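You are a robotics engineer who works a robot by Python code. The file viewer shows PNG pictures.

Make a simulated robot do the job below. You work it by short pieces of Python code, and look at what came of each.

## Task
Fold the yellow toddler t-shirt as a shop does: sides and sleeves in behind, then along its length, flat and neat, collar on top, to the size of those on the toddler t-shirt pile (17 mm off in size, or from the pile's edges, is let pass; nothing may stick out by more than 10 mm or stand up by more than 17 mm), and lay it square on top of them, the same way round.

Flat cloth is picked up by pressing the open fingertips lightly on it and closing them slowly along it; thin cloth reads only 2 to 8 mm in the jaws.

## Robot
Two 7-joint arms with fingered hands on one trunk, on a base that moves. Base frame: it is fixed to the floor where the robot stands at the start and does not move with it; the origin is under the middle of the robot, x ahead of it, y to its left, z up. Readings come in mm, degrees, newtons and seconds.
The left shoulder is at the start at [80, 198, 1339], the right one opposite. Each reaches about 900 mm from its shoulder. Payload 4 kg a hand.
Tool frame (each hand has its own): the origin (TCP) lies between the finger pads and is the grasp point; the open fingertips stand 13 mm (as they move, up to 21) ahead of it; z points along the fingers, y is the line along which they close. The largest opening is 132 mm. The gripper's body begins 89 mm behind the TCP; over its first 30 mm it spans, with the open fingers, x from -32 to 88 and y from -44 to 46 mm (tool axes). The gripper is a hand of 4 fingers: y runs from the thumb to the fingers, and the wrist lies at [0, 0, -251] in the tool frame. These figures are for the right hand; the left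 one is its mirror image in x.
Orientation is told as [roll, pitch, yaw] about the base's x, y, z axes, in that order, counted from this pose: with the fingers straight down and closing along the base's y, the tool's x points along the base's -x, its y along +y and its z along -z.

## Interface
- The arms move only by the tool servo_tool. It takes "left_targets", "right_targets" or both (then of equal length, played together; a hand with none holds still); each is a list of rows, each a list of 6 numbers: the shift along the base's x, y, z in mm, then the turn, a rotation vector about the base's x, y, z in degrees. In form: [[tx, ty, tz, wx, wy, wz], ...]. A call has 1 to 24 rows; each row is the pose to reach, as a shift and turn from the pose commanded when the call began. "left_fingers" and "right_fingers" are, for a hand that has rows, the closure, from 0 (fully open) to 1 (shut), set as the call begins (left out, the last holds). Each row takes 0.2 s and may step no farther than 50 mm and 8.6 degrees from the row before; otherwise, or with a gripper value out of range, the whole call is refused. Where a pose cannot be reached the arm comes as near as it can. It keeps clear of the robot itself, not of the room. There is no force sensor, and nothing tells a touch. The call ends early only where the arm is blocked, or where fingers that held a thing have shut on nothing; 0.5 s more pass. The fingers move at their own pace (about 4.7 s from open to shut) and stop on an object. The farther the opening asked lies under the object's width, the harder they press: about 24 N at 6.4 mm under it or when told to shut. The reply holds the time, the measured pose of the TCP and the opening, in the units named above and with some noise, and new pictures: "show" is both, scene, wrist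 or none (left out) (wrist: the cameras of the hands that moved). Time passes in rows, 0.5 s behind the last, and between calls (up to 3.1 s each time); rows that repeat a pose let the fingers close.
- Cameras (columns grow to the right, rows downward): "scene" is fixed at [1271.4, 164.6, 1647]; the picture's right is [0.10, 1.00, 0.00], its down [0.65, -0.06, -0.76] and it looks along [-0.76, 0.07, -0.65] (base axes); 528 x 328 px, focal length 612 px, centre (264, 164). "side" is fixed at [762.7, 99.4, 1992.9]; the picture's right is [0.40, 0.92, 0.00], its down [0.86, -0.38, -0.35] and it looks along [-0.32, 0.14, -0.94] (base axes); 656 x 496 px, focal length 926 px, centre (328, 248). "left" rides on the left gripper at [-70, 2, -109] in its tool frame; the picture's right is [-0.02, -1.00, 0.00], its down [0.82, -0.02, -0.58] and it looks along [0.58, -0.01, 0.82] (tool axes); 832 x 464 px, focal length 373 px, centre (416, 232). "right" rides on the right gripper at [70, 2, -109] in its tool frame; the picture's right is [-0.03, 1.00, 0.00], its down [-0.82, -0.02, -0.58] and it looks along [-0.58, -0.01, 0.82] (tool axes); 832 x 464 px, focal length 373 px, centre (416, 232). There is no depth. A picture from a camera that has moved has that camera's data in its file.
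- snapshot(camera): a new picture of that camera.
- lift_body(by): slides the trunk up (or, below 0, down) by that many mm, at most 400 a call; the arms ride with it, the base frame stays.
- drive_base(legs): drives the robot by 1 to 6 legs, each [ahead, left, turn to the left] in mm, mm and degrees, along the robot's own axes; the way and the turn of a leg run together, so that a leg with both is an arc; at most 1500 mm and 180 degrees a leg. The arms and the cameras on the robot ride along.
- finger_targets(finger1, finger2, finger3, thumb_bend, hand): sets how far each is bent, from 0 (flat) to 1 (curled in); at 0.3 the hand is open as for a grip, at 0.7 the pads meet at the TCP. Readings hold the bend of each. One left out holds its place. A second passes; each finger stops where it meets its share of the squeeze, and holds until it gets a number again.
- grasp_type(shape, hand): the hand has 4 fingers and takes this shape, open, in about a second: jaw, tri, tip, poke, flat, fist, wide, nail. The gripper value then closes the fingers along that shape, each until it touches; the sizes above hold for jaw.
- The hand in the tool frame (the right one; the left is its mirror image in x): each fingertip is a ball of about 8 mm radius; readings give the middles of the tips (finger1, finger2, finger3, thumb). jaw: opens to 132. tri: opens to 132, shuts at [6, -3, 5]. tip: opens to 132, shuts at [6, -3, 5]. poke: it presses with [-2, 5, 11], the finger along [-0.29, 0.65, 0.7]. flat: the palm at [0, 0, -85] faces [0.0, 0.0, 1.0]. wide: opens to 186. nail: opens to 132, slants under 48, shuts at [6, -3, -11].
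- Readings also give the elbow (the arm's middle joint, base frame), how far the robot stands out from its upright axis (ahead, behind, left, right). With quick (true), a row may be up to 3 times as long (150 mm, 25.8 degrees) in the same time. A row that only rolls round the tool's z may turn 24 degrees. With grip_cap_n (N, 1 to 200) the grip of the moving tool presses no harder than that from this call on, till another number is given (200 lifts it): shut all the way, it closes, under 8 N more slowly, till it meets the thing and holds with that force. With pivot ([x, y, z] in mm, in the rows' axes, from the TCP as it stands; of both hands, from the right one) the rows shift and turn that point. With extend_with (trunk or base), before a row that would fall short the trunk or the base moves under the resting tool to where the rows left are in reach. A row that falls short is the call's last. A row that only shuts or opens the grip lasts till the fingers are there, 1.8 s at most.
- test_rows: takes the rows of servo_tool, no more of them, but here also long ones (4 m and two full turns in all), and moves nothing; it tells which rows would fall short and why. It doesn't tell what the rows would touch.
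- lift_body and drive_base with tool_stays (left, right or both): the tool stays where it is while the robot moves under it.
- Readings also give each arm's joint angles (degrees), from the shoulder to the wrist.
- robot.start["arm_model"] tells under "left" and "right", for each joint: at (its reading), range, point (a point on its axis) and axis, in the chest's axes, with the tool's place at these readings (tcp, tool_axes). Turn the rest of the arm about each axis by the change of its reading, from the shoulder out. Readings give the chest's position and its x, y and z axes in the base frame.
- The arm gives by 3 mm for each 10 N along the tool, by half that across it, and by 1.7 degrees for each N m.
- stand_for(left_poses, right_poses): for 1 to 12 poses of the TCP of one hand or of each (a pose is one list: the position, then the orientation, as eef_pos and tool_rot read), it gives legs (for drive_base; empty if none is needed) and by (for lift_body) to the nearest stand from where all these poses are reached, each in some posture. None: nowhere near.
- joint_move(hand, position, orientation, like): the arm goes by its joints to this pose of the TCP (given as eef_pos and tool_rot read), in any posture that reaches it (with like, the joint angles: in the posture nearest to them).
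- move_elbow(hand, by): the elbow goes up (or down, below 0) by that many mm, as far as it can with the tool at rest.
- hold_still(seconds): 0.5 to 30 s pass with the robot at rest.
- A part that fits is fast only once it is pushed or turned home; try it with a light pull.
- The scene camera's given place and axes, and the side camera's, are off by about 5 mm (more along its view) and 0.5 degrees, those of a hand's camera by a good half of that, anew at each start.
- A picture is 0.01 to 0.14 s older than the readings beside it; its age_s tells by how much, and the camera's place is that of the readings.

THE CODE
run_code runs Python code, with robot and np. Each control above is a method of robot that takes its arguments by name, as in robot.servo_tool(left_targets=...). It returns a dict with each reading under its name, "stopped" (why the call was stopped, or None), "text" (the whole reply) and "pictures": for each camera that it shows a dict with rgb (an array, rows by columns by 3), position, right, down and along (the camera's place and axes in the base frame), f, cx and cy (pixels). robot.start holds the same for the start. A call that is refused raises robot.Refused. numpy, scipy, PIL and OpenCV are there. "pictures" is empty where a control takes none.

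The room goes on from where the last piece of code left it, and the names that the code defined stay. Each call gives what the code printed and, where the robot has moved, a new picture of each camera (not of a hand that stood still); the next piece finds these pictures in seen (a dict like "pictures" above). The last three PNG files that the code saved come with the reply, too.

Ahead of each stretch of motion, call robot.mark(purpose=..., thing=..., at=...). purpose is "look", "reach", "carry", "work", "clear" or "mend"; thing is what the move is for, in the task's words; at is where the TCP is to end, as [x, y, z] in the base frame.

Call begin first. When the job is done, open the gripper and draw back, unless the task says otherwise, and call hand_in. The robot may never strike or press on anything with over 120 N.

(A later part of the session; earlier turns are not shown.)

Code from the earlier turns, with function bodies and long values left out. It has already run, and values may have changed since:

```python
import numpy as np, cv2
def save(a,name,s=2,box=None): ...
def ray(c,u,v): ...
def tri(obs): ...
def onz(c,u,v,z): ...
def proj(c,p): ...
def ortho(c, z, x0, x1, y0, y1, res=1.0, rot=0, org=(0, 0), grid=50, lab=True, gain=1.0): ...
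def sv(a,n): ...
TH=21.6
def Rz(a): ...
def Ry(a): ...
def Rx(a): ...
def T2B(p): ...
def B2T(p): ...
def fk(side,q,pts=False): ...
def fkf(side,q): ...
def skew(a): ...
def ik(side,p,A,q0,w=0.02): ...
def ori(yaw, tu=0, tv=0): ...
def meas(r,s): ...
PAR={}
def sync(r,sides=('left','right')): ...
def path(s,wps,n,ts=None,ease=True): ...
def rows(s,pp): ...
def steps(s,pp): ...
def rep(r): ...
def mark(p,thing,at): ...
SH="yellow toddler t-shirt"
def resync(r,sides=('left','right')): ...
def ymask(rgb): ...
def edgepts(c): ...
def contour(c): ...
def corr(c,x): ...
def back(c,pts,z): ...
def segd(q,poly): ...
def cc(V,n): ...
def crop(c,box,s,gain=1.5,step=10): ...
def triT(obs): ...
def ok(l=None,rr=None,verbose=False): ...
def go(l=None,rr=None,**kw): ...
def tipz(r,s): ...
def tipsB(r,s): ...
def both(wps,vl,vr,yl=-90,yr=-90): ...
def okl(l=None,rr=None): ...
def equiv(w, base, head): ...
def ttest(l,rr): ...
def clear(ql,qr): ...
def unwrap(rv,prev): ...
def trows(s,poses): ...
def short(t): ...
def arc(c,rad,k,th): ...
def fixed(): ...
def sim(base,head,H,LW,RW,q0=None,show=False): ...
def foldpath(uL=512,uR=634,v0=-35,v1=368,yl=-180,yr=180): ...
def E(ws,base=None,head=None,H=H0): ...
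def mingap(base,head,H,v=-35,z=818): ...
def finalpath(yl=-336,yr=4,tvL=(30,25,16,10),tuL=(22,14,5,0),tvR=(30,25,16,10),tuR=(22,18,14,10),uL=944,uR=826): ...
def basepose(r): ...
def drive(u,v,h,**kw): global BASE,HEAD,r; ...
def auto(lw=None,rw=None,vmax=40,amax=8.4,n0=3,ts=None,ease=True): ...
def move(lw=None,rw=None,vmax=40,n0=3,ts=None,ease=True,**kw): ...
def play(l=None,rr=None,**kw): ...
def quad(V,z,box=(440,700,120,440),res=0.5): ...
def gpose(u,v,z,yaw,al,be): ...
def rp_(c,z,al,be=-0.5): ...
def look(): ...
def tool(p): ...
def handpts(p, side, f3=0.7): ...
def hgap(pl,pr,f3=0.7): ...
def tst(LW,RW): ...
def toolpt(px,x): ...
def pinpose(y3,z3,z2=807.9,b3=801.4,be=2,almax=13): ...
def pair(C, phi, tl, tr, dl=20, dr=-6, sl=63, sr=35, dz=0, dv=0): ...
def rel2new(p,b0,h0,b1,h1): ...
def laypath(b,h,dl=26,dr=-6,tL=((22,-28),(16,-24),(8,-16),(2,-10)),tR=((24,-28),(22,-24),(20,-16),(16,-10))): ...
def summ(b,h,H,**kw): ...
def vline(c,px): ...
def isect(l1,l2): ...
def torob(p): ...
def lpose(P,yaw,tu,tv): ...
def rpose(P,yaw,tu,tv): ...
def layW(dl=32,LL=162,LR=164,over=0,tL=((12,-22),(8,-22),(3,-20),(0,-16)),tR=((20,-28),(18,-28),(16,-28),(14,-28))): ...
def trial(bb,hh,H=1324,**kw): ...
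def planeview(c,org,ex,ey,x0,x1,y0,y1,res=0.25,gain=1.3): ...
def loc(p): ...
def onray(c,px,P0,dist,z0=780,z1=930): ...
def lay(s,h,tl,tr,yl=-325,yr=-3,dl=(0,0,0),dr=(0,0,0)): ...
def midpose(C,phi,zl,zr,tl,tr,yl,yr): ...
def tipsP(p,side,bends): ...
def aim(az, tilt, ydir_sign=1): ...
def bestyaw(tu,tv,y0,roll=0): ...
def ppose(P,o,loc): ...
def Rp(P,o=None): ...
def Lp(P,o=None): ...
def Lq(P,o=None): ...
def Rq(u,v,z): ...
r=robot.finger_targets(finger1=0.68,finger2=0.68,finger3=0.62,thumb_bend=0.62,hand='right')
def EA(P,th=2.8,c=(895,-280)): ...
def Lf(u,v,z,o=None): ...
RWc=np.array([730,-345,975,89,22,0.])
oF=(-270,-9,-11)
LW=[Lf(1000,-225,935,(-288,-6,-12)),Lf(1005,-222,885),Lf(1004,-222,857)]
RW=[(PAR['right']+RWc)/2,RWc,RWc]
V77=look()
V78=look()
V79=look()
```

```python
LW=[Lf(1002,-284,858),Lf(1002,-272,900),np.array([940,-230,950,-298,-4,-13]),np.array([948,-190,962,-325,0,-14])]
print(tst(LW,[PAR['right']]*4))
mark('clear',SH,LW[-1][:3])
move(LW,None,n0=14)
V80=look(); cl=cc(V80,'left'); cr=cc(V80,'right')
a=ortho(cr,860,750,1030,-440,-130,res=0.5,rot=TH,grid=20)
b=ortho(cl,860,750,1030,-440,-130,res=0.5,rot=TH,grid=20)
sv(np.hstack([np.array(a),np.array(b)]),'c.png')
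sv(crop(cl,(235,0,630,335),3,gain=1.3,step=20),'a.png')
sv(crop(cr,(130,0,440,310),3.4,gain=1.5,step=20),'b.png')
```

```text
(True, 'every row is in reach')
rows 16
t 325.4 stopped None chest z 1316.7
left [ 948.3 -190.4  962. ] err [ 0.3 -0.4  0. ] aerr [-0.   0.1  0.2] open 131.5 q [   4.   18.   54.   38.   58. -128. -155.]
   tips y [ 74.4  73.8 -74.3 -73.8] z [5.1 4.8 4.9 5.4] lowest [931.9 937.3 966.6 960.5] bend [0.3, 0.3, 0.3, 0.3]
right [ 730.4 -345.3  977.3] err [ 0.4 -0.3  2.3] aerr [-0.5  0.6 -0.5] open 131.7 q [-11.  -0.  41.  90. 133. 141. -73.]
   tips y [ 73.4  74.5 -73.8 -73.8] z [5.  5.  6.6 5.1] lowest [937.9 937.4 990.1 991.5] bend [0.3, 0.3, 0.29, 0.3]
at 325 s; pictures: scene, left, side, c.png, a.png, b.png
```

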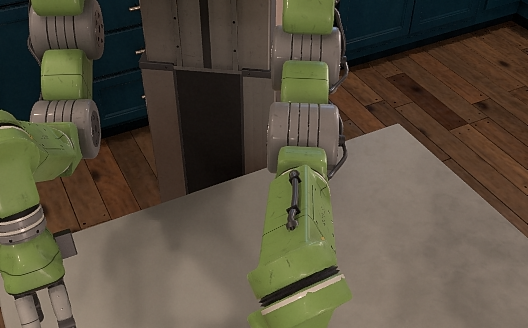

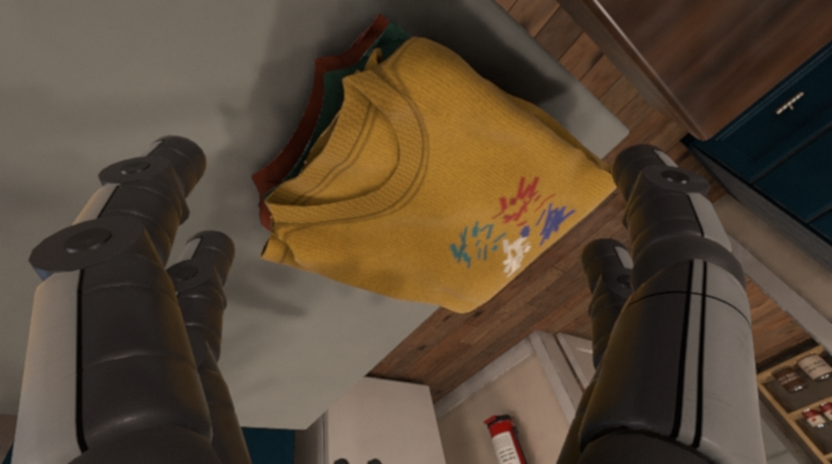

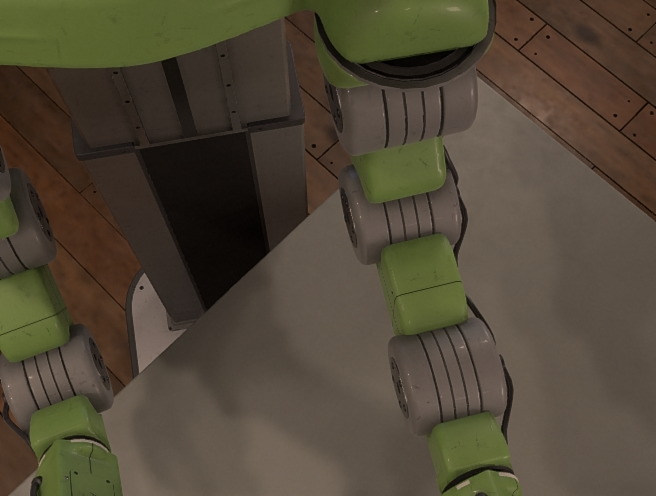

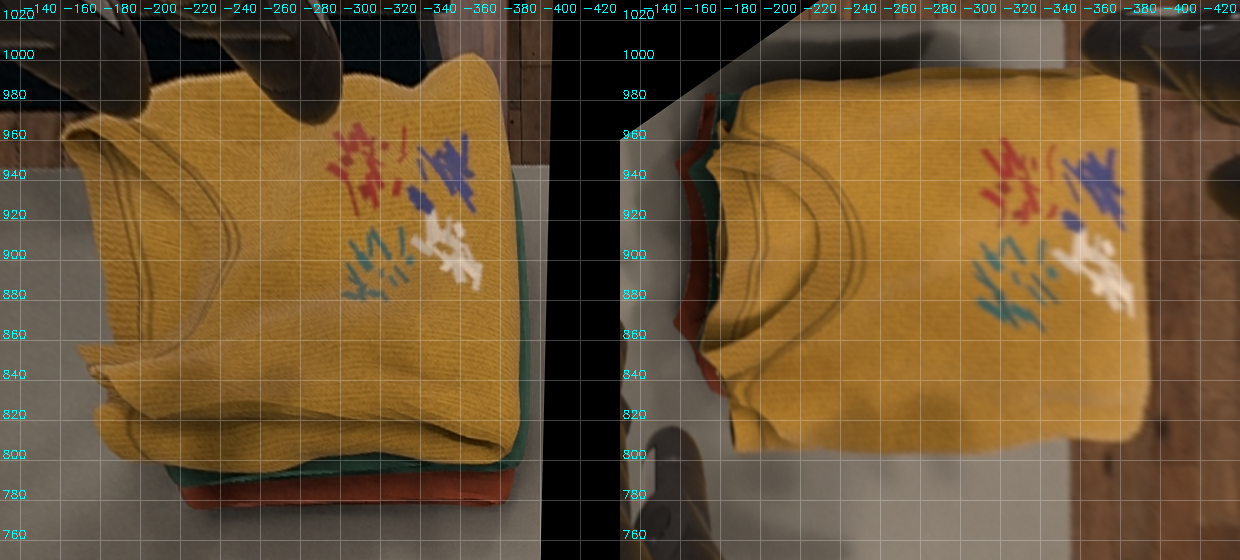

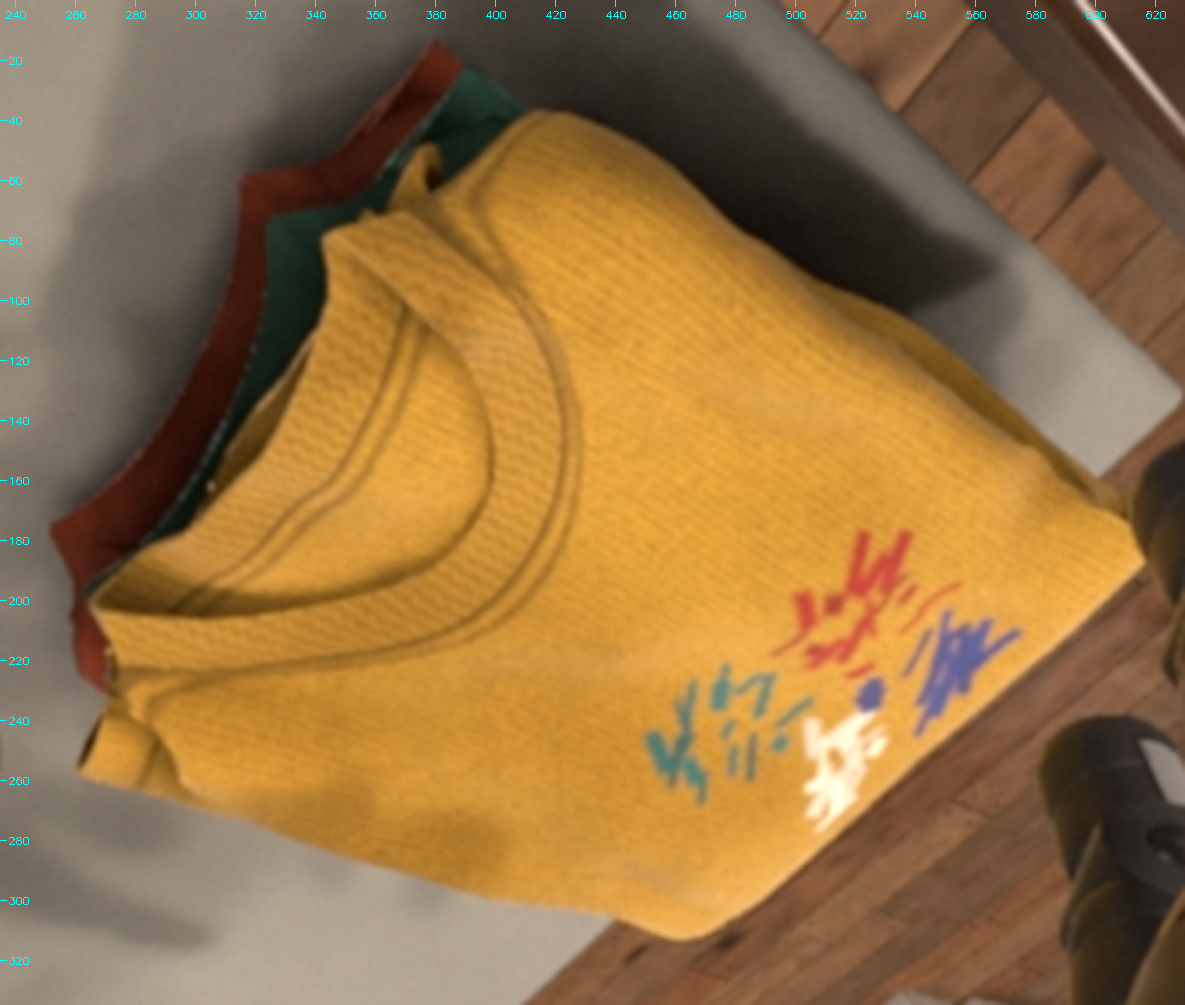

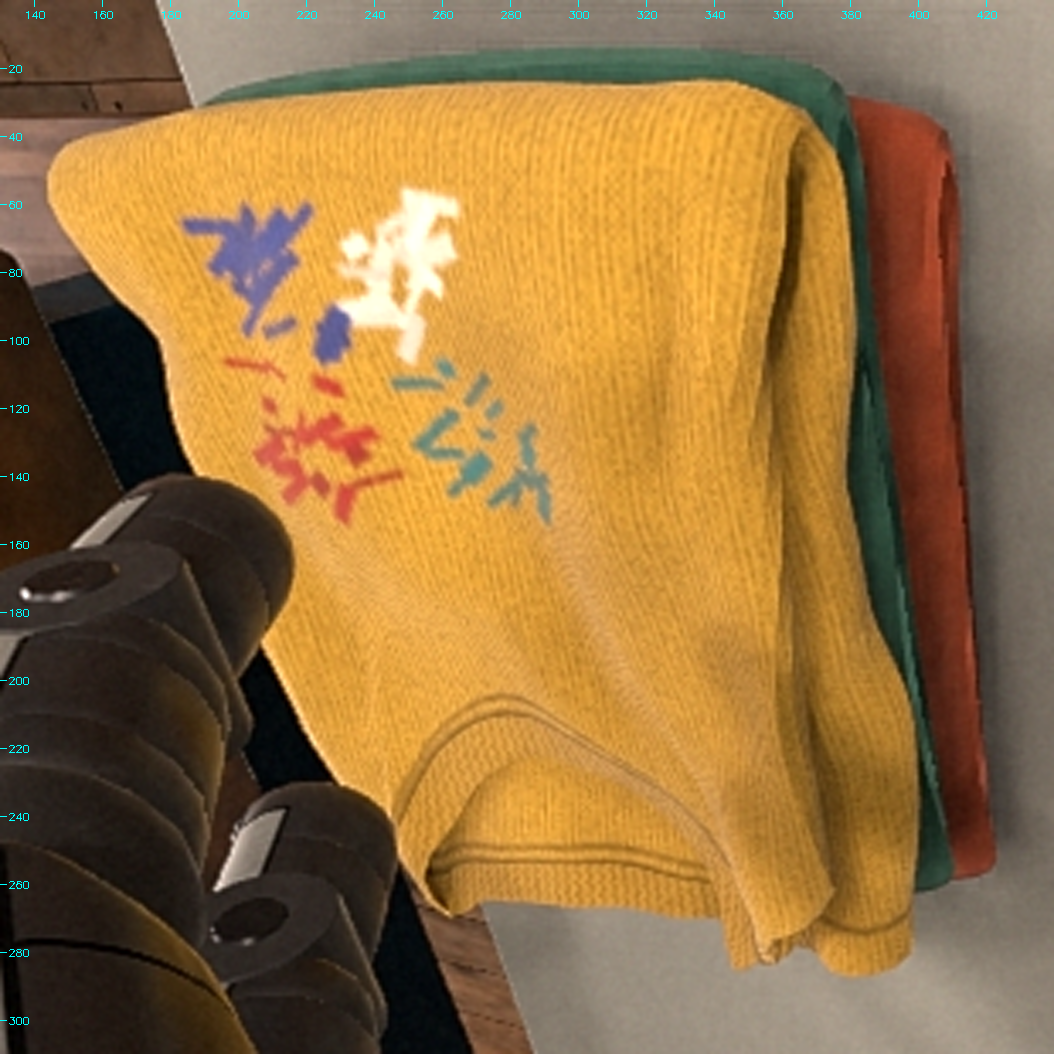

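```python
def fromEA(e,a,th=2.8,c=(895,-280)):
    t=np.radians(th); return np.array([c[0]+e*np.cos(t)-a*np.sin(t),c[1]+e*np.sin(t)+a*np.cos(t)])
def swing(deg,z,ce=10,ca=42):
    t=np.radians(deg); piv=np.array([0,-108.]); d=np.array([ce,ca])-piv
    p=piv+np.array([d[0]*np.cos(t)-d[1]*np.sin(t),d[0]*np.sin(t)+d[1]*np.cos(t)])
    return np.r_[fromEA(*p),z+13,-270+2.8+deg,0,0]
LW=[np.array([925,-215,935,-296,0,-7]),swing(0,878),swing(0,858)]
print(tipsP(LW[-1],'left',[.41]*4).round(0).tolist(),tipsP(swing(4.2,858),'left',[.41]*4).round(0).tolist())
print(tst(LW+[swing(4.2,858),swing(4.2,900)],[PAR['right']]*5),hgap(swing(4.2,858),PAR['right'])[0])
mark('work',SH,LW[-1][:3])
move(LW,None,n0=14,lf=0.27)
V81=look(); cl=cc(V81,'left'); cr=cc(V81,'right')
print([B2T(p).round(0).tolist() for p in tipsB(r,'left')])
```

```text
[[846.0, -222.0, 866.0], [848.0, -258.0, 866.0], [960.0, -253.0, 866.0], [958.0, -217.0, 866.0]] [[834.0, -227.0, 866.0], [839.0, -262.0, 866.0], [950.0, -249.0, 866.0], [945.0, -213.0, 866.0]]
(True, 'every row is in reach') 95.5
rows 14
t 328.7 stopped None chest z 1316.8
left [ 903.3 -238.3  870.7] err [ 0.4 -0.7 -0.3] aerr [-0.   0.1 -0. ] open 96.4 q [  -9.   26.   45.   23.   38. -114.  -97.]
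   tips y [ 56.5  57.5 -55.6 -55.6] z [3.8 4.9 5.3 4.5] lowest [859.  857.9 857.3 858.1] bend [0.41, 0.41, 0.41, 0.41]
right [ 730.3 -345.6  977.2] err [ 0.3 -0.6  2.2] aerr [-0.5  0.6 -0.5] open 131.7 q [-11.  -0.  41.  90. 133. 141. -73.]
   tips y [ 73.4  74.5 -73.8 -73.8] z [5.  5.  6.6 5.1] lowest [937.8 937.3 990.  991.4] bend [0.3, 0.3, 0.29, 0.3]
[[846.0, -223.0, 867.0], [847.0, -259.0, 866.0], [960.0, -254.0, 865.0], [958.0, -216.0, 866.0]]
at 329 s; pictures: scene, left, side
```

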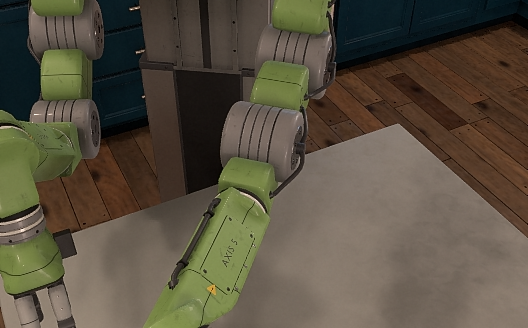

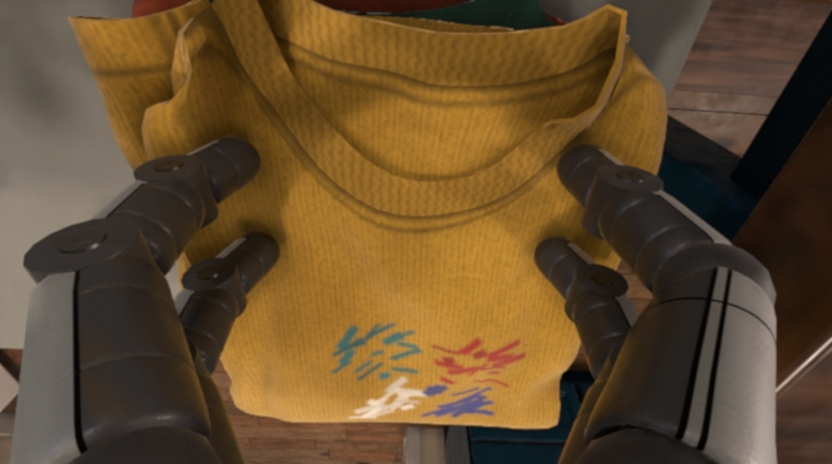

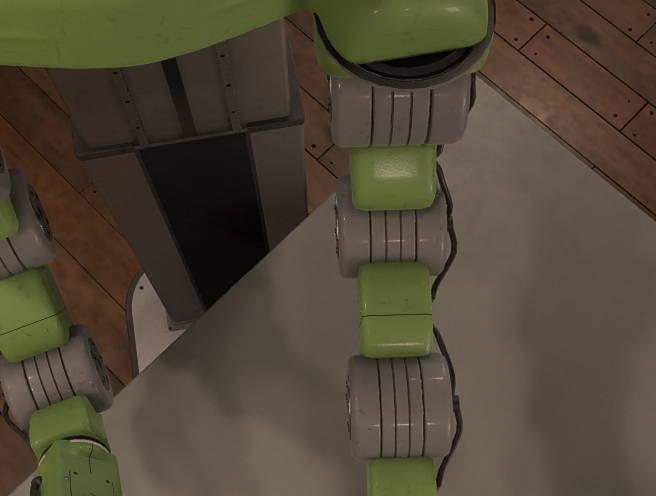

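```python
mark('work',SH,swing(4.2,856.5)[:3])
move([swing(0.5,856.5),swing(4.2,856.5)],None,n0=7)
V82=look(); cl=cc(V82,'left'); cr=cc(V82,'right')
sv(np.hstack([np.array(crop(cc(V_,'right'),(130,0,440,310),2.2,gain=1.5,step=20)) for V_ in (V81,V82)]),'a.png')
```

```text
rows 7
t 330.4 stopped None chest z 1316.7
left [ 892.  -237.9  869.5] err [ 0.1 -0.1  0. ] aerr [-0.   0.3 -0.2] open 96.2 q [  -9.   23.   47.   24.   38. -115.  -91.]
   tips y [ 56.5  55.8 -55.6 -55.6] z [3.8 5.6 5.3 4.5] lowest [858.  856.2 855.9 856.7] bend [0.41, 0.41, 0.41, 0.41]
right [ 730.3 -345.6  977.2] err [ 0.3 -0.6  2.2] aerr [-0.4  0.6 -0.5] open 131.7 q [-11.  -0.  41.  90. 133. 141. -73.]
   tips y [ 73.4  74.5 -73.8 -73.8] z [5.  5.  6.6 5.1] lowest [937.8 937.4 990.  991.4] bend [0.3, 0.3, 0.29, 0.3]
at 331 s; pictures: scene, left, side, a.png
```

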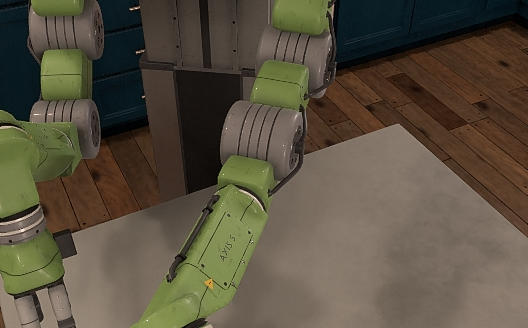

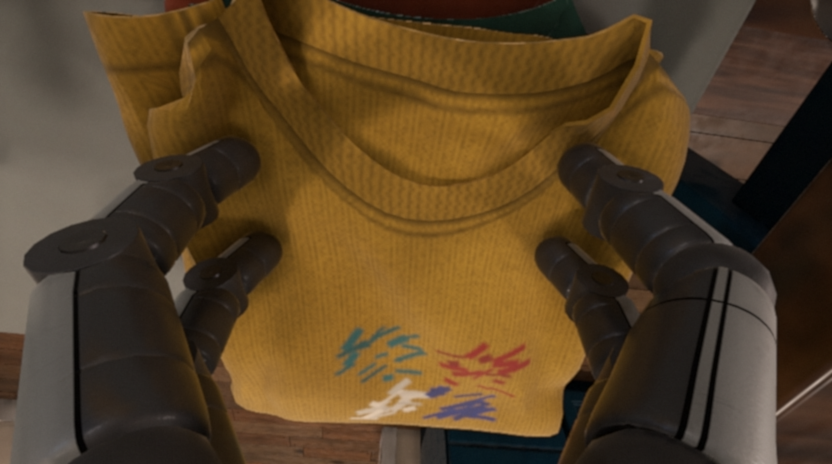

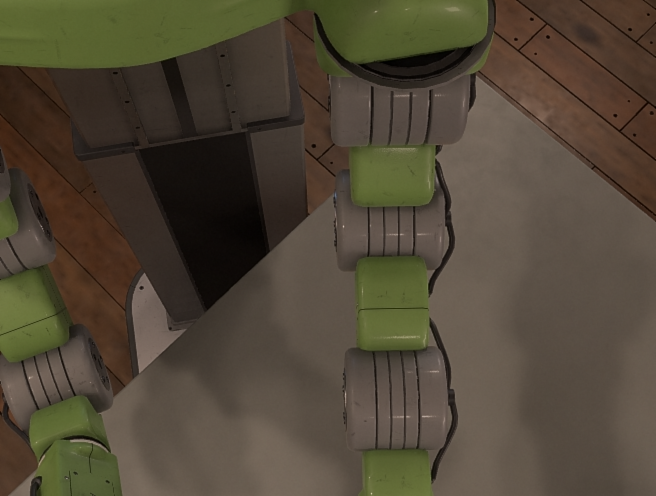

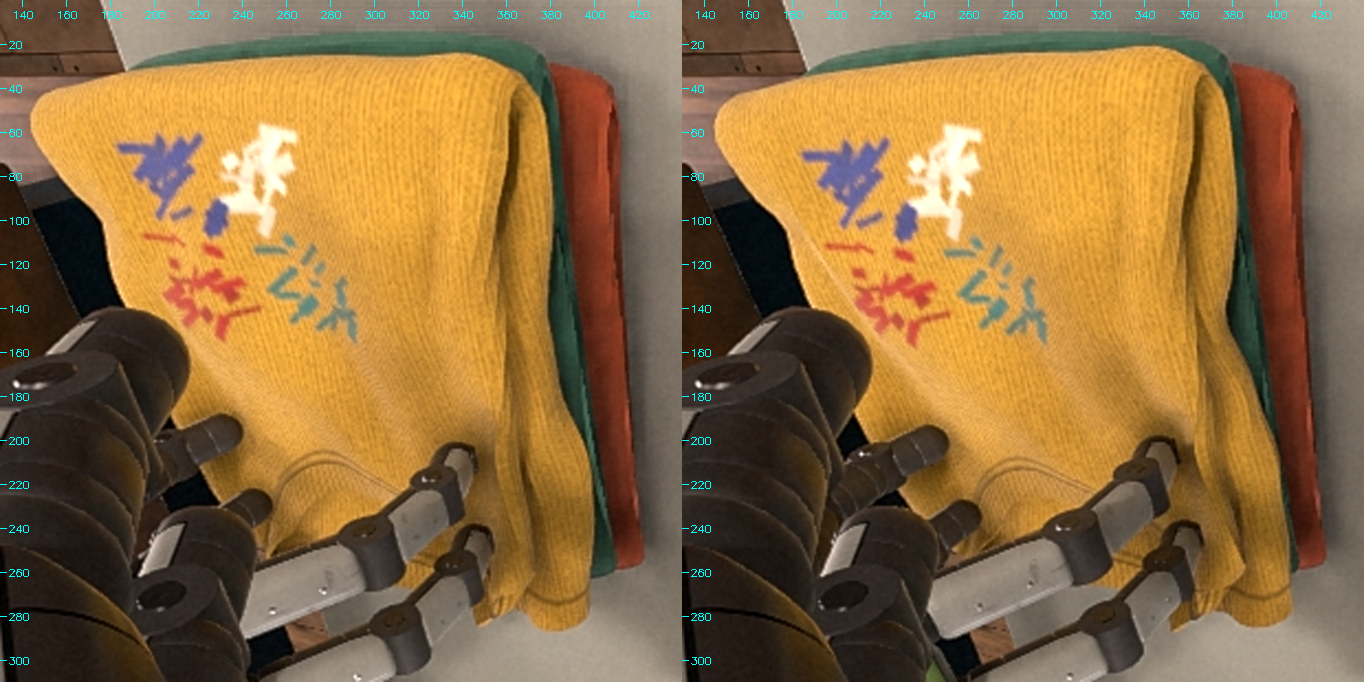

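```python
LW=[swing(4.2,885),np.array([925,-215,945,-296,0,-8]),np.array([948,-190,962,-325,0,-14])]
mark('clear',SH,LW[-1][:3])
move(LW,None,n0=12,lf=0.0)
V83=look(); cl=cc(V83,'left'); cr=cc(V83,'right')
a=ortho(cr,860,750,1030,-440,-130,res=0.5,rot=TH,grid=20)
b=ortho(cl,860,750,1030,-440,-130,res=0.5,rot=TH,grid=20)
sv(np.hstack([np.array(a),np.array(b)]),'c.png')
sv(crop(cl,(235,0,630,335),3,gain=1.3,step=20),'a.png')
sv(crop(cr,(130,0,440,310),3.4,gain=1.5,step=20),'b.png')
```

```text
rows 16
t 334.7 stopped None chest z 1316.7
left [ 948.6 -190.   961.6] err [ 0.6 -0.  -0.4] aerr [ 0.1 -0.1  0. ] open 132.1 q [   4.   18.   54.   39.   58. -128. -155.]
   tips y [ 72.9  74.1 -74.9 -73.5] z [5.3 5.5 5.6 4.8] lowest [931.6 936.1 965.4 960.9] bend [0.3, 0.3, 0.3, 0.3]
right [ 730.4 -345.3  977.2] err [ 0.4 -0.3  2.2] aerr [-0.5  0.6 -0.5] open 131.7 q [-11.  -0.  41.  90. 133. 141. -73.]
   tips y [ 73.4  74.5 -73.8 -73.8] z [5.  5.  6.6 5.1] lowest [937.8 937.3 990.  991.4] bend [0.3, 0.3, 0.29, 0.3]
at 335 s; pictures: scene, left, side, c.png, a.png, b.png
```

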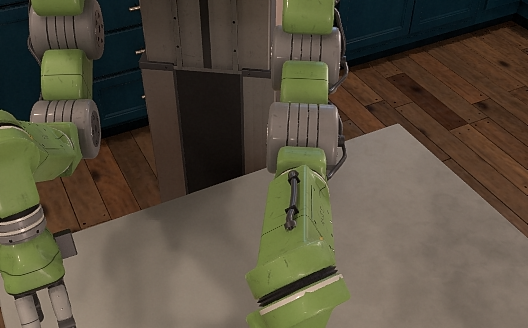

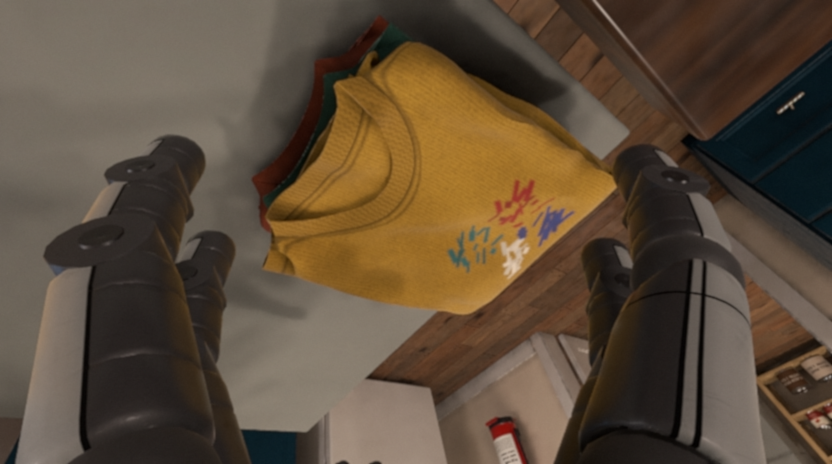

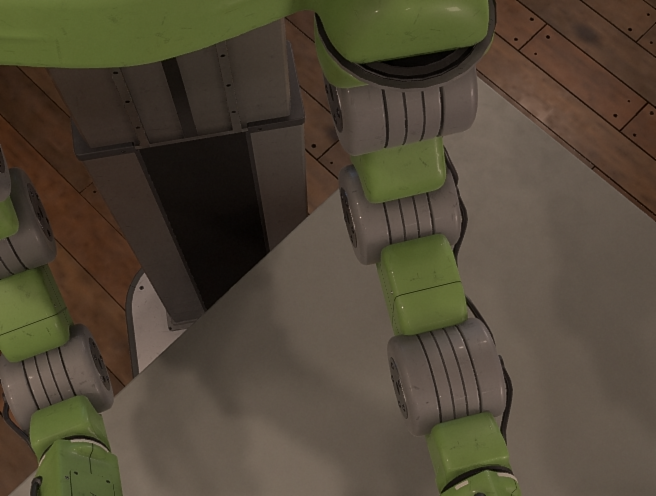

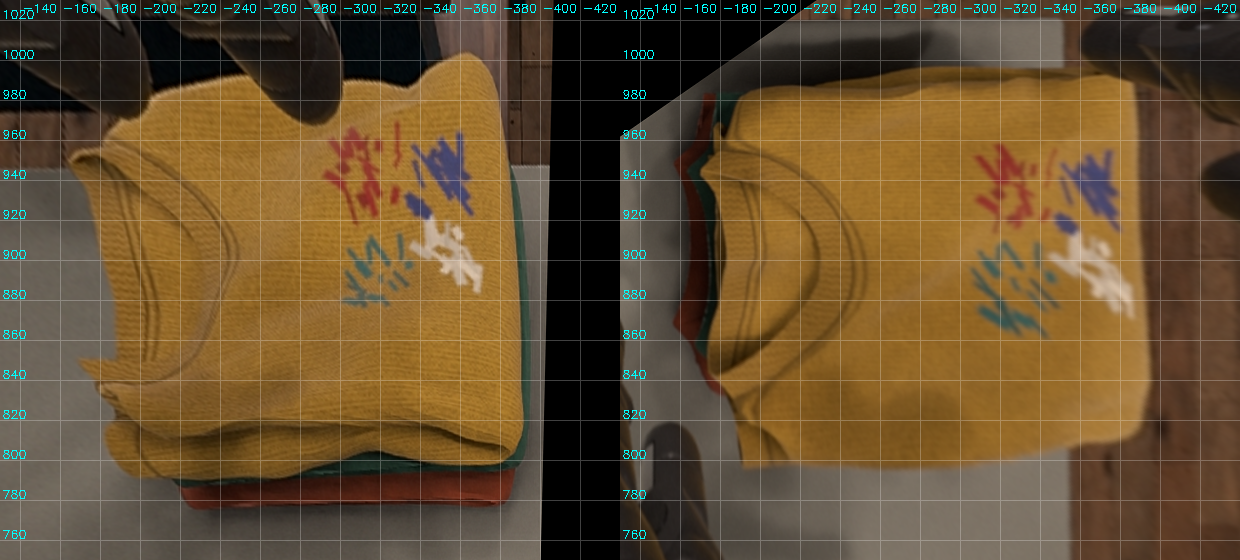

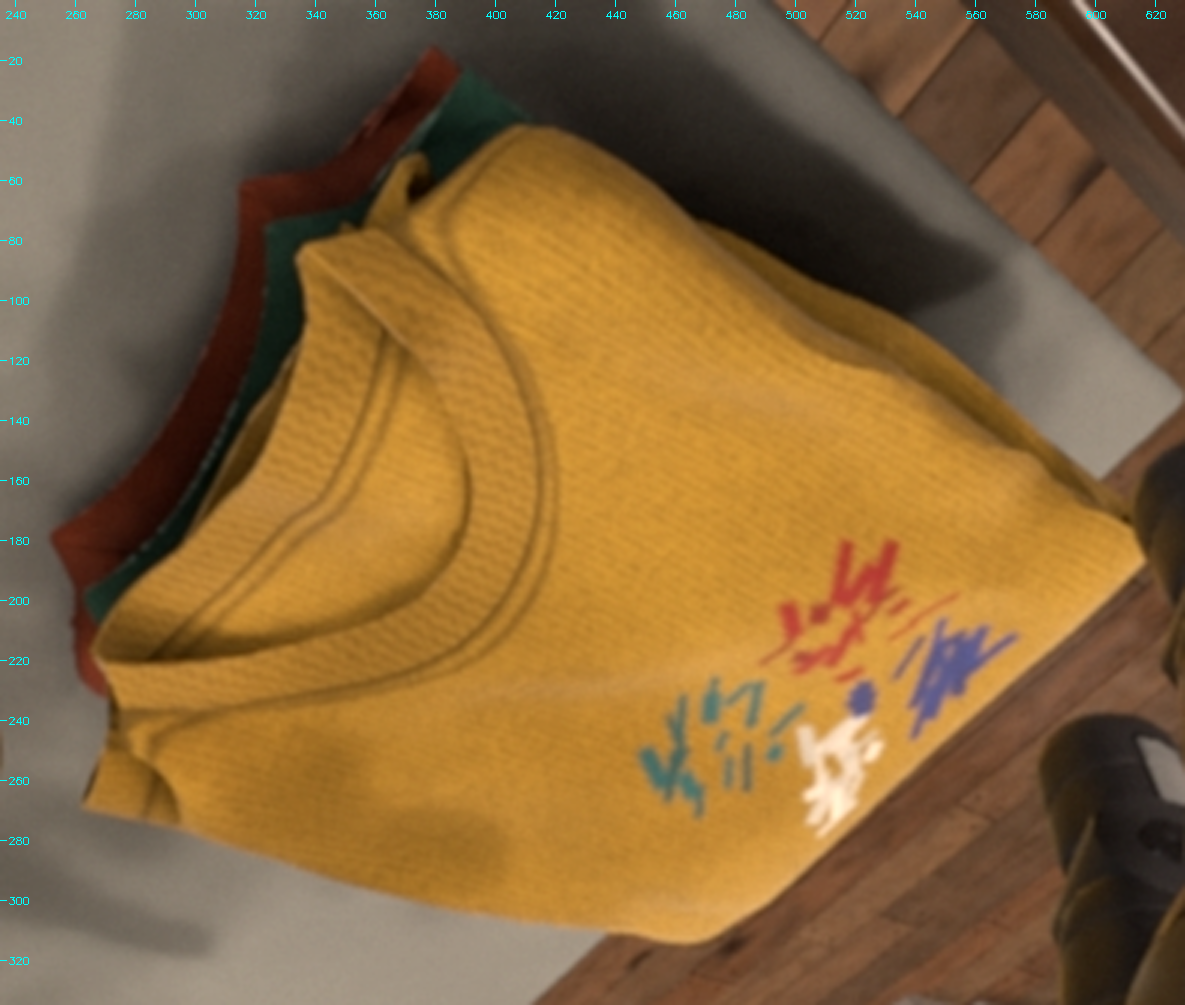

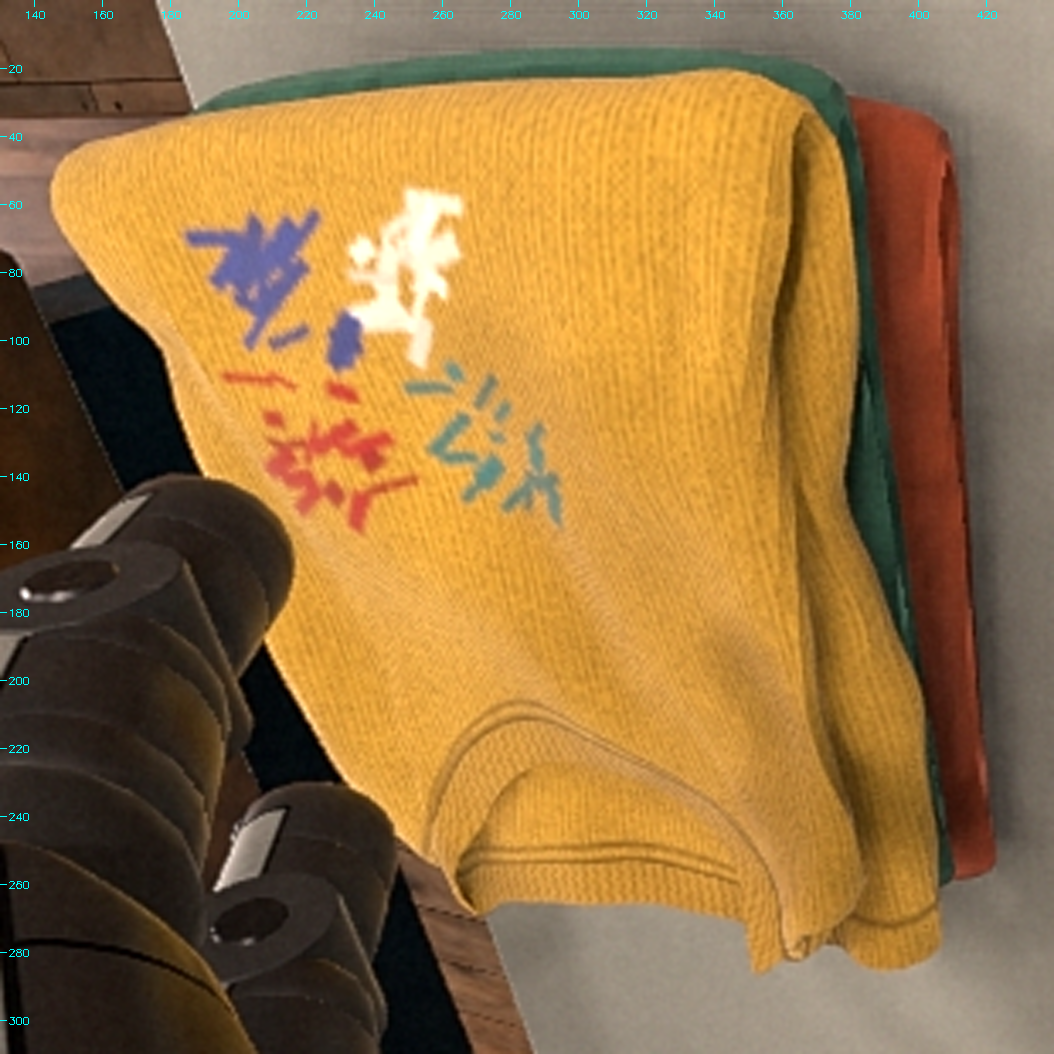

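```python
M={'far tip':((334,86),(270,268)),'near tip':((266,216),(352,285)),'teal a':((449,250),(294,154)),'teal b':((468,271),(287,125)),'teal dot':((493,251),(263,109)),'teal c':((502,236),(249,114)),
'red end':((554,198),(196,111)),'red tail':((488,221),(252,141)),'red bar':((518,225),(231,115)),'red dot':((508,204),(228,146)),'red top':((532,180),(208,137)),
'blue tip':((574,212),(185,70)),'blue low':((539,246),(223,63)),'blue dot':((522,233),(231,100)),'white':((508,278),(265,60)),'white2':((503,243),(253,106)),
'shoulder':((272,242),(364,281)),'near corner':((295,274),(382,264)),'far fold':((617,186),(145,58)),'hem top':((265,262),(394,284))}
for k,(a_,b_) in M.items():
    P,e=triT([(cl,*a_),(cr,*b_)]); print(k,P,e,EA(P))
for z in (858,864,870,876):
    print(z,'near sil L',EA(back(cl,[(310,281),(350,294),(390,303),(430,310),(466,314)],z)),'collar edge R',EA(back(cr,[(383,255),(368,210),(363,160),(357,110),(362,55)],z)))
print('hem near',EA(back(cr,[(406,275),(405,245),(400,200),(379,140),(382,95),(377,50)],846)))
print('before  ',EA(back(cc(V80,'right'),[(398,275),(400,240),(397,205),(379,140),(381,95),(377,50)],846)))
print('hem far',EA(back(cl,[(470,73),(505,93),(535,103),(560,125),(590,152),(610,165)],848)),'collar far',EA(back(cl,[(412,41),(450,57),(510,117),(575,151)],860)))
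print('green near',EA(back(cr,[(410,255),(400,185),(388,110),(378,28)],830)),'far',EA(back(cl,[(390,23),(412,39)],832)),'tips',EA(back(cl,[(324,76),(263,199)],833)))
print('fold',EA(back(cr,[(160,41),(220,28),(290,22),(345,20)],856)),'green fold',EA(back(cr,[(190,30),(240,17),(300,14),(360,17)],830)))
```

```text
far tip [ 944.3 -169.6  863.7] [0.4, 0.4] [55.0, 108.0]
near tip [ 847.7 -173.7  862.9] [0.4, 0.4] [-42.0, 108.0]
teal a [ 877.6 -303.9  864.1] [1.4, 1.4] [-19.0, -23.0]
teal b [ 870.7 -329.   871. ] [0.8, 0.8] [-27.0, -48.0]
teal dot [ 894.2 -337.3  865.5] [1.3, 1.3] [-4.0, -57.0]
teal c [ 909.7 -332.3  864.9] [1.3, 1.3] [12.0, -53.0]
red end [ 957.7 -333.2  870.5] [2.0, 2.0] [60.0, -56.0]
red tail [ 915.4 -310.6  864.5] [1.4, 1.4] [19.0, -32.0]
red bar [ 925.3 -331.6  867.8] [1.8, 1.8] [28.0, -53.0]
red dot [ 936.8 -306.7  870.2] [1.7, 1.7] [40.0, -29.0]
red top [ 959.2 -310.3  866.6] [1.1, 1.1] [63.0, -33.0]
blue tip [ 956.4 -362.6  867.8] [2.0, 2.0] [57.0, -86.0]
blue low [ 917.5 -368.   866.9] [1.6, 1.6] [18.0, -89.0]
blue dot [ 920.9 -342.5  867.1] [1.4, 1.4] [23.0, -64.0]
white [ 877.9 -371.2  869. ] [1.4, 1.4] [-22.0, -90.0]
white2 [ 904.2 -338.7  864.6] [1.7, 1.7] [6.0, -59.0]
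shoulder [ 831.3 -185.4  865.9] [1.1, 1.1] [-59.0, 98.0]
near corner [ 809.6 -211.8  867.2] [1.3, 1.3] [-82.0, 72.0]
far fold [ 989.8 -370.   870. ] [1.5, 1.5] [90.0, -95.0]
hem top [ 804.4 -188.7  861.6] [1.3, 1.3] [-86.0, 96.0]
858 near sil L [[-97.0, 56.0], [-100.0, 19.0], [-100.0, -21.0], [-96.0, -63.0], [-89.0, -103.0]] collar edge R [[-78.0, 69.0], [-72.0, 25.0], [-76.0, -18.0], [-78.0, -55.0], [-89.0, -88.0]]
864 near sil L [[-90.0, 59.0], [-94.0, 23.0], [-93.0, -16.0], [-89.0, -57.0], [-83.0, -96.0]] collar edge R [[-82.0, 64.0], [-76.0, 21.0], [-80.0, -21.0], [-82.0, -57.0], [-92.0, -89.0]]
870 near sil L [[-84.0, 61.0], [-87.0, 27.0], [-86.0, -11.0], [-83.0, -51.0], [-76.0, -88.0]] collar edge R [[-86.0, 58.0], [-80.0, 17.0], [-83.0, -24.0], [-86.0, -59.0], [-96.0, -90.0]]
876 near sil L [[-77.0, 64.0], [-80.0, 30.0], [-80.0, -6.0], [-76.0, -44.0], [-70.0, -81.0]] collar edge R [[-89.0, 53.0], [-84.0, 12.0], [-87.0, -27.0], [-89.0, -60.0], [-99.0, -91.0]]
hem near [[-91.0, 99.0], [-94.0, 64.0], [-95.0, 19.0], [-85.0, -30.0], [-92.0, -61.0], [-93.0, -89.0]]
before   [[-83.0, 101.0], [-90.0, 60.0], [-92.0, 25.0], [-85.0, -29.0], [-92.0, -61.0], [-93.0, -89.0]]
hem far [[94.0, 41.0], [96.0, 14.0], [101.0, -8.0], [99.0, -36.0], [96.0, -75.0], [97.0, -101.0]] collar far [[92.0, 84.0], [96.0, 62.0], [88.0, 8.0], [93.0, -51.0]]
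green near [[-90.0, 88.0], [-89.0, 15.0], [-87.0, -46.0], [-88.0, -100.0]] far [[90.0, 91.0], [89.0, 76.0]] tips [[46.0, 109.0], [-53.0, 110.0]]
fold [[84.0, -103.0], [20.0, -108.0], [-40.0, -109.0], [-80.0, -108.0]] green fold [[79.0, -107.0], [24.0, -113.0], [-30.0, -111.0], [-76.0, -107.0]]
at 335 s; pictures: none, as the robot has not moved
```

```python
Q={'left':np.array(r['left_joint angles']),'right':np.array(r['right_joint angles'])}
oF=(-270,-10,-5)
LW=[Lf(1003,-255,940,(-290,-6,-9)),Lf(1007,-300,888),Lf(1005,-303,850.5),Lf(980,-303,850.5)]
print(tipsP(LW[-1],'left',[.3]*4).round(0).tolist())
oR2=(89,35,-2)
RWt=[PAR['right']]*5+[Rp((785,-235,848),oR2),Rp((812,-235,848),oR2)]
out,q=sim((321.1,22.4),-34.4,1217,[PAR['left']]+LW+[PAR['left']]*2,RWt,q0=Q,show=True)
print(r['left_elbow'],r['right_elbow'])
```

```text
[[836.0, -283.0, 874.0], [836.0, -319.0, 877.0], [978.0, -321.0, 852.0], [978.0, -285.0, 849.0]]
[ 948. -190.  962.] L [   4.   24.   65.   27.   67. -141. -145.] 0 0 526 R [-11.  -2.  67.  72. 121. 158. -85.] 0 0 396 (222, 4, 4)
[ 934. -228.  948.] L [  -1.   38.   58.   11.   62. -136. -111.] 0 0 570 R [-11.  -2.  67.  72. 121. 158. -85.] 0 0 396 (196, 4, 4)
[ 935. -298.  906.] L [  -6.   71.    9.   12.   52. -120.  -98.] 0 0 641 R [-11.  -2.  67.  72. 121. 158. -85.] 0 0 396 (160, 2, 3)
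[ 933. -301.  868.] L [  -7.   76.   -4.   16.   48. -113. -102.] 0 0 646 R [-11.  -2.  67.  72. 121. 158. -85.] 0 0 396 (152, 2, 4)
[ 908. -301.  868.] L [  -8.   57.   19.   21.   54. -125.  -93.] 0 0 628 R [-11.  -2.  67.  72. 121. 158. -85.] 0 0 396 (134, 2, 4)
[ 948. -190.  962.] L [   4.   28.   49.   46.   79. -155. -131.] 0 0 526 R [-28.  -9.  43.  88. 149. 105. -39.] 0 0 406 (135, 1, 3)
[ 948. -190.  962.] L [   4.   28.   49.   46.   79. -155. -131.] 0 0 526 R [-28.  -3.  41.  83. 149. 104. -38.] 0 0 431 (129, 2, 3)
[631.0, 277.0, 1137.0] [460.0, -76.0, 1045.0]
at 335 s; pictures: none, as the robot has not moved
```

```python
oF=(-270,-10,-8)
mark('reach',SH,Lf(1005,-301,851)[:3])
r=robot.lift_body(by=-70,tool_stays='left')
print(r['stopped'],r['chest position'],r['left_elbow'],r['right_elbow'])
for s in ('left','right'): print(s,meas(r,s)[0].round(1),PAR[s].round(1))
```

```text
None [294.5, 138.0, 1249.3] [641.0, 276.0, 1104.0] [462.0, -76.0, 973.0]
left [ 949.  -190.1  962.1] [ 948. -190.  962. -325.    0.  -14.]
right [ 730.6 -345.8  908. ] [ 730. -345.  975.   89.   22.    0.]
at 336 s; pictures: scene, right, side
```

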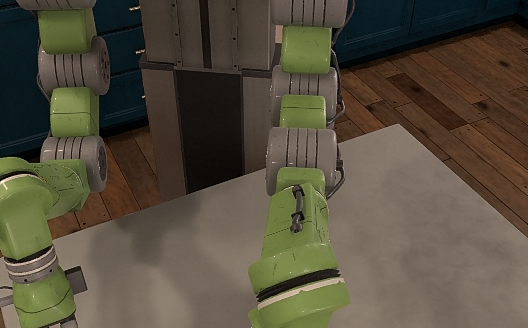

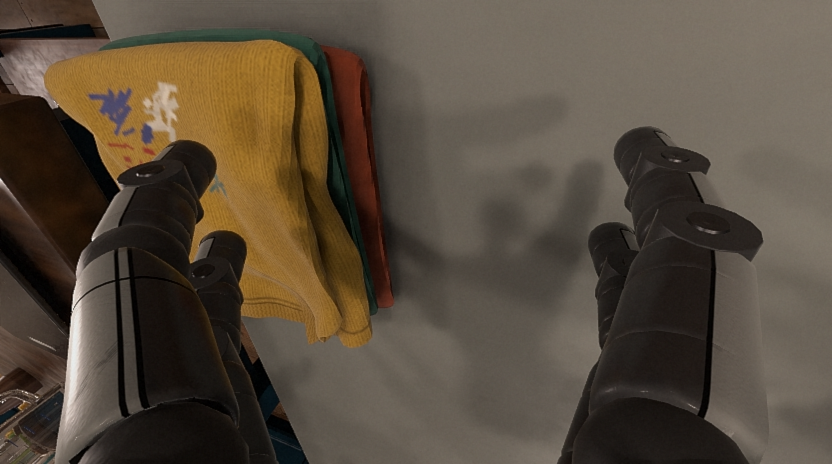

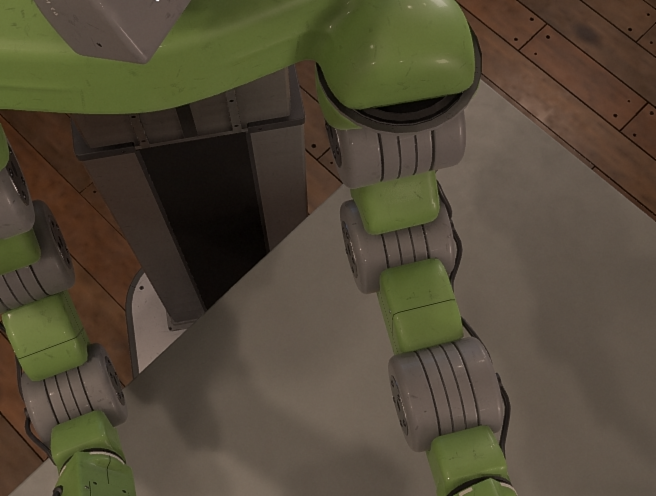

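```python
resync(r)
LW=[Lf(1003,-250,938,(-290,-6,-11)),Lf(1007,-298,888),Lf(1005,-301,851.5),Lf(981,-301,852)]
RW=[PAR['right']+[0,20,-3,0,3,0],Rp((735,-265,875),oR2),Rp((742,-240,860),oR2),Rp((745,-236,855),oR2)]
print(tst(LW,RW),[hgap(a_,b_)[0] for a_,b_ in zip(LW,RW)])
r=robot.finger_targets(finger1=0.68,finger2=0.68,finger3=0.47,thumb_bend=0.47,hand='right')
mark('work',SH,LW[-1][:3])
move(LW,RW,n0=21,ts=[0,0.3,0.55,0.76,1.0])
V84=look(); cl=cc(V84,'left'); cr=cc(V84,'right')
for s in ('left','right'):
    print(s,[B2T(p).round(0).tolist() for p in tipsB(r,s)])
print(r['right_elbow'])
```

```text
(True, 'every row is in reach') [np.float64(127.2), np.float64(97.2), np.float64(91.0), np.float64(65.0)]
rows 21
t 342.8 stopped None chest z 1242.8
left [ 908.8 -298.6  869.8] err [-0.2 -0.1  0.2] aerr [-0.2 -0.4 -0.3] open 131.9 q [  -7.   47.   28.   20.   53. -120.  -97.]
   tips y [ 72.9  74.1 -74.9 -73.9] z [5.3 5.5 5.6 4.8] lowest [866.  871.2 846.5 842.4] bend [0.3, 0.3, 0.29, 0.3]
right [ 750.8 -235.2  864.6] err [-0.3  0.6 -0.8] aerr [-0.1 -0.2 -0.1] open 42.2 q [-28. -10.  28. 106. 148. 108. -40.]
   tips y [ 11.4  12.4 -46.1 -45.6] z [5.2 5.1 5.5 6.3] lowest [846.2 844.8 878.2 878.2] bend [0.68, 0.68, 0.47, 0.48]
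left [[836.0, -279.0, 874.0], [835.0, -315.0, 879.0], [982.0, -320.0, 855.0], [981.0, -284.0, 850.0]]
right [[744.0, -253.0, 854.0], [744.0, -217.0, 853.0], [792.0, -217.0, 886.0], [791.0, -253.0, 886.0]]
[381.0, -57.0, 929.0]
at 343 s; pictures: scene, right, left, side
```

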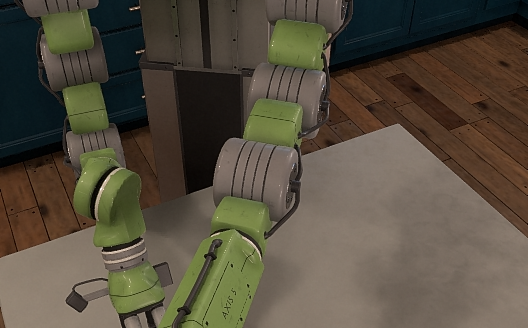

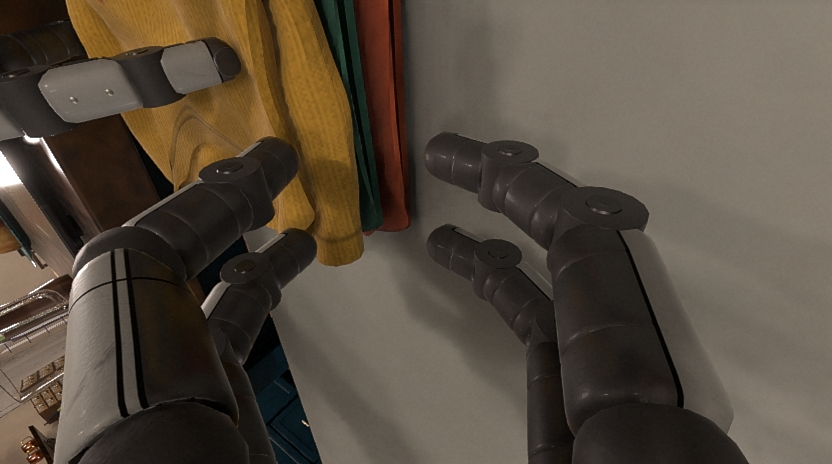

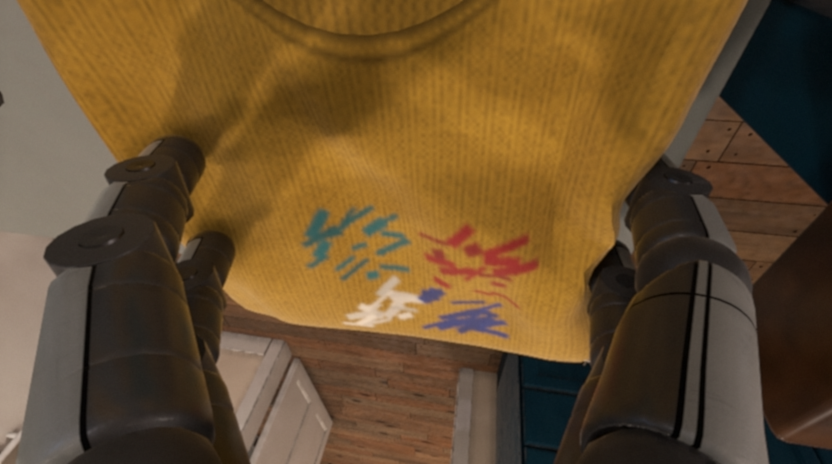

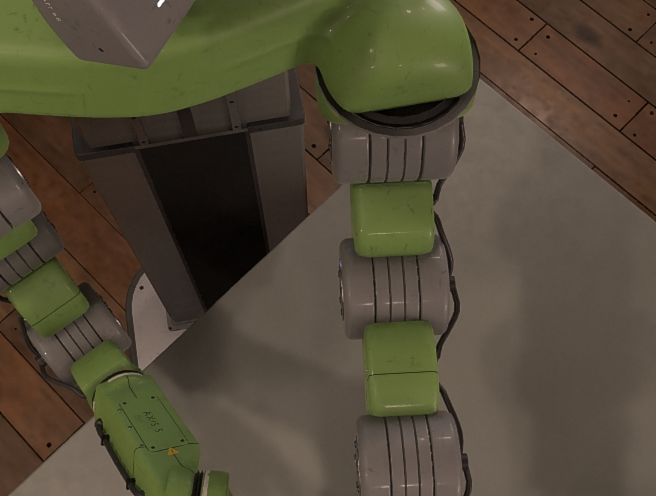

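```python
LW=[Lf(1002,-301,858),Lf(1002,-290,900),np.array([940,-235,952,-298,-4,-13]),np.array([948,-190,962,-325,0,-14])]
RW=[Rp((750,-236,853),oR2),Rp((768,-235,851),oR2),Rp((792,-235,850),oR2),Rp((814,-235,851.5),oR2)]
print(tst(LW,RW),[hgap(a_,b_)[0] for a_,b_ in zip(LW,RW)])
mark('work',SH,RW[-1][:3])
move(LW,RW,n0=18,ts=[0,0.2,0.4,0.72,1.0])
V85=look(); cl=cc(V85,'left'); cr=cc(V85,'right')
print([B2T(p).round(0).tolist() for p in tipsB(r,'right')])
```

```text
(True, 'every row is in reach') [np.float64(79.6), np.float64(67.4), np.float64(67.2), np.float64(68.8)]
rows 21
t 348.0 stopped None chest z 1243.4
left [ 947.5 -189.9  961.5] err [-0.5  0.1 -0.5] aerr [-0.   0.3  0.1] open 132.1 q [   4.   23.   55.   42.   72. -146. -140.]
   tips y [ 72.9  74.1 -74.9 -73.8] z [5.3 5.5 5.6 5.3] lowest [931.5 936.2 965.3 960.3] bend [0.3, 0.3, 0.3, 0.3]
right [ 819.8 -233.8  861.2] err [-0.3  1.  -0.7] aerr [-0.1 -0.2 -0.1] open 42.2 q [-29.   2.  25.  93. 149. 103. -37.]
   tips y [ 11.4  12.4 -46.1 -45.6] z [5.2 5.1 5.5 6.3] lowest [842.8 841.4 874.8 874.8] bend [0.68, 0.68, 0.47, 0.48]
[[813.0, -252.0, 851.0], [813.0, -215.0, 849.0], [861.0, -216.0, 883.0], [860.0, -252.0, 883.0]]
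at 348 s; pictures: scene, right, left, side
```

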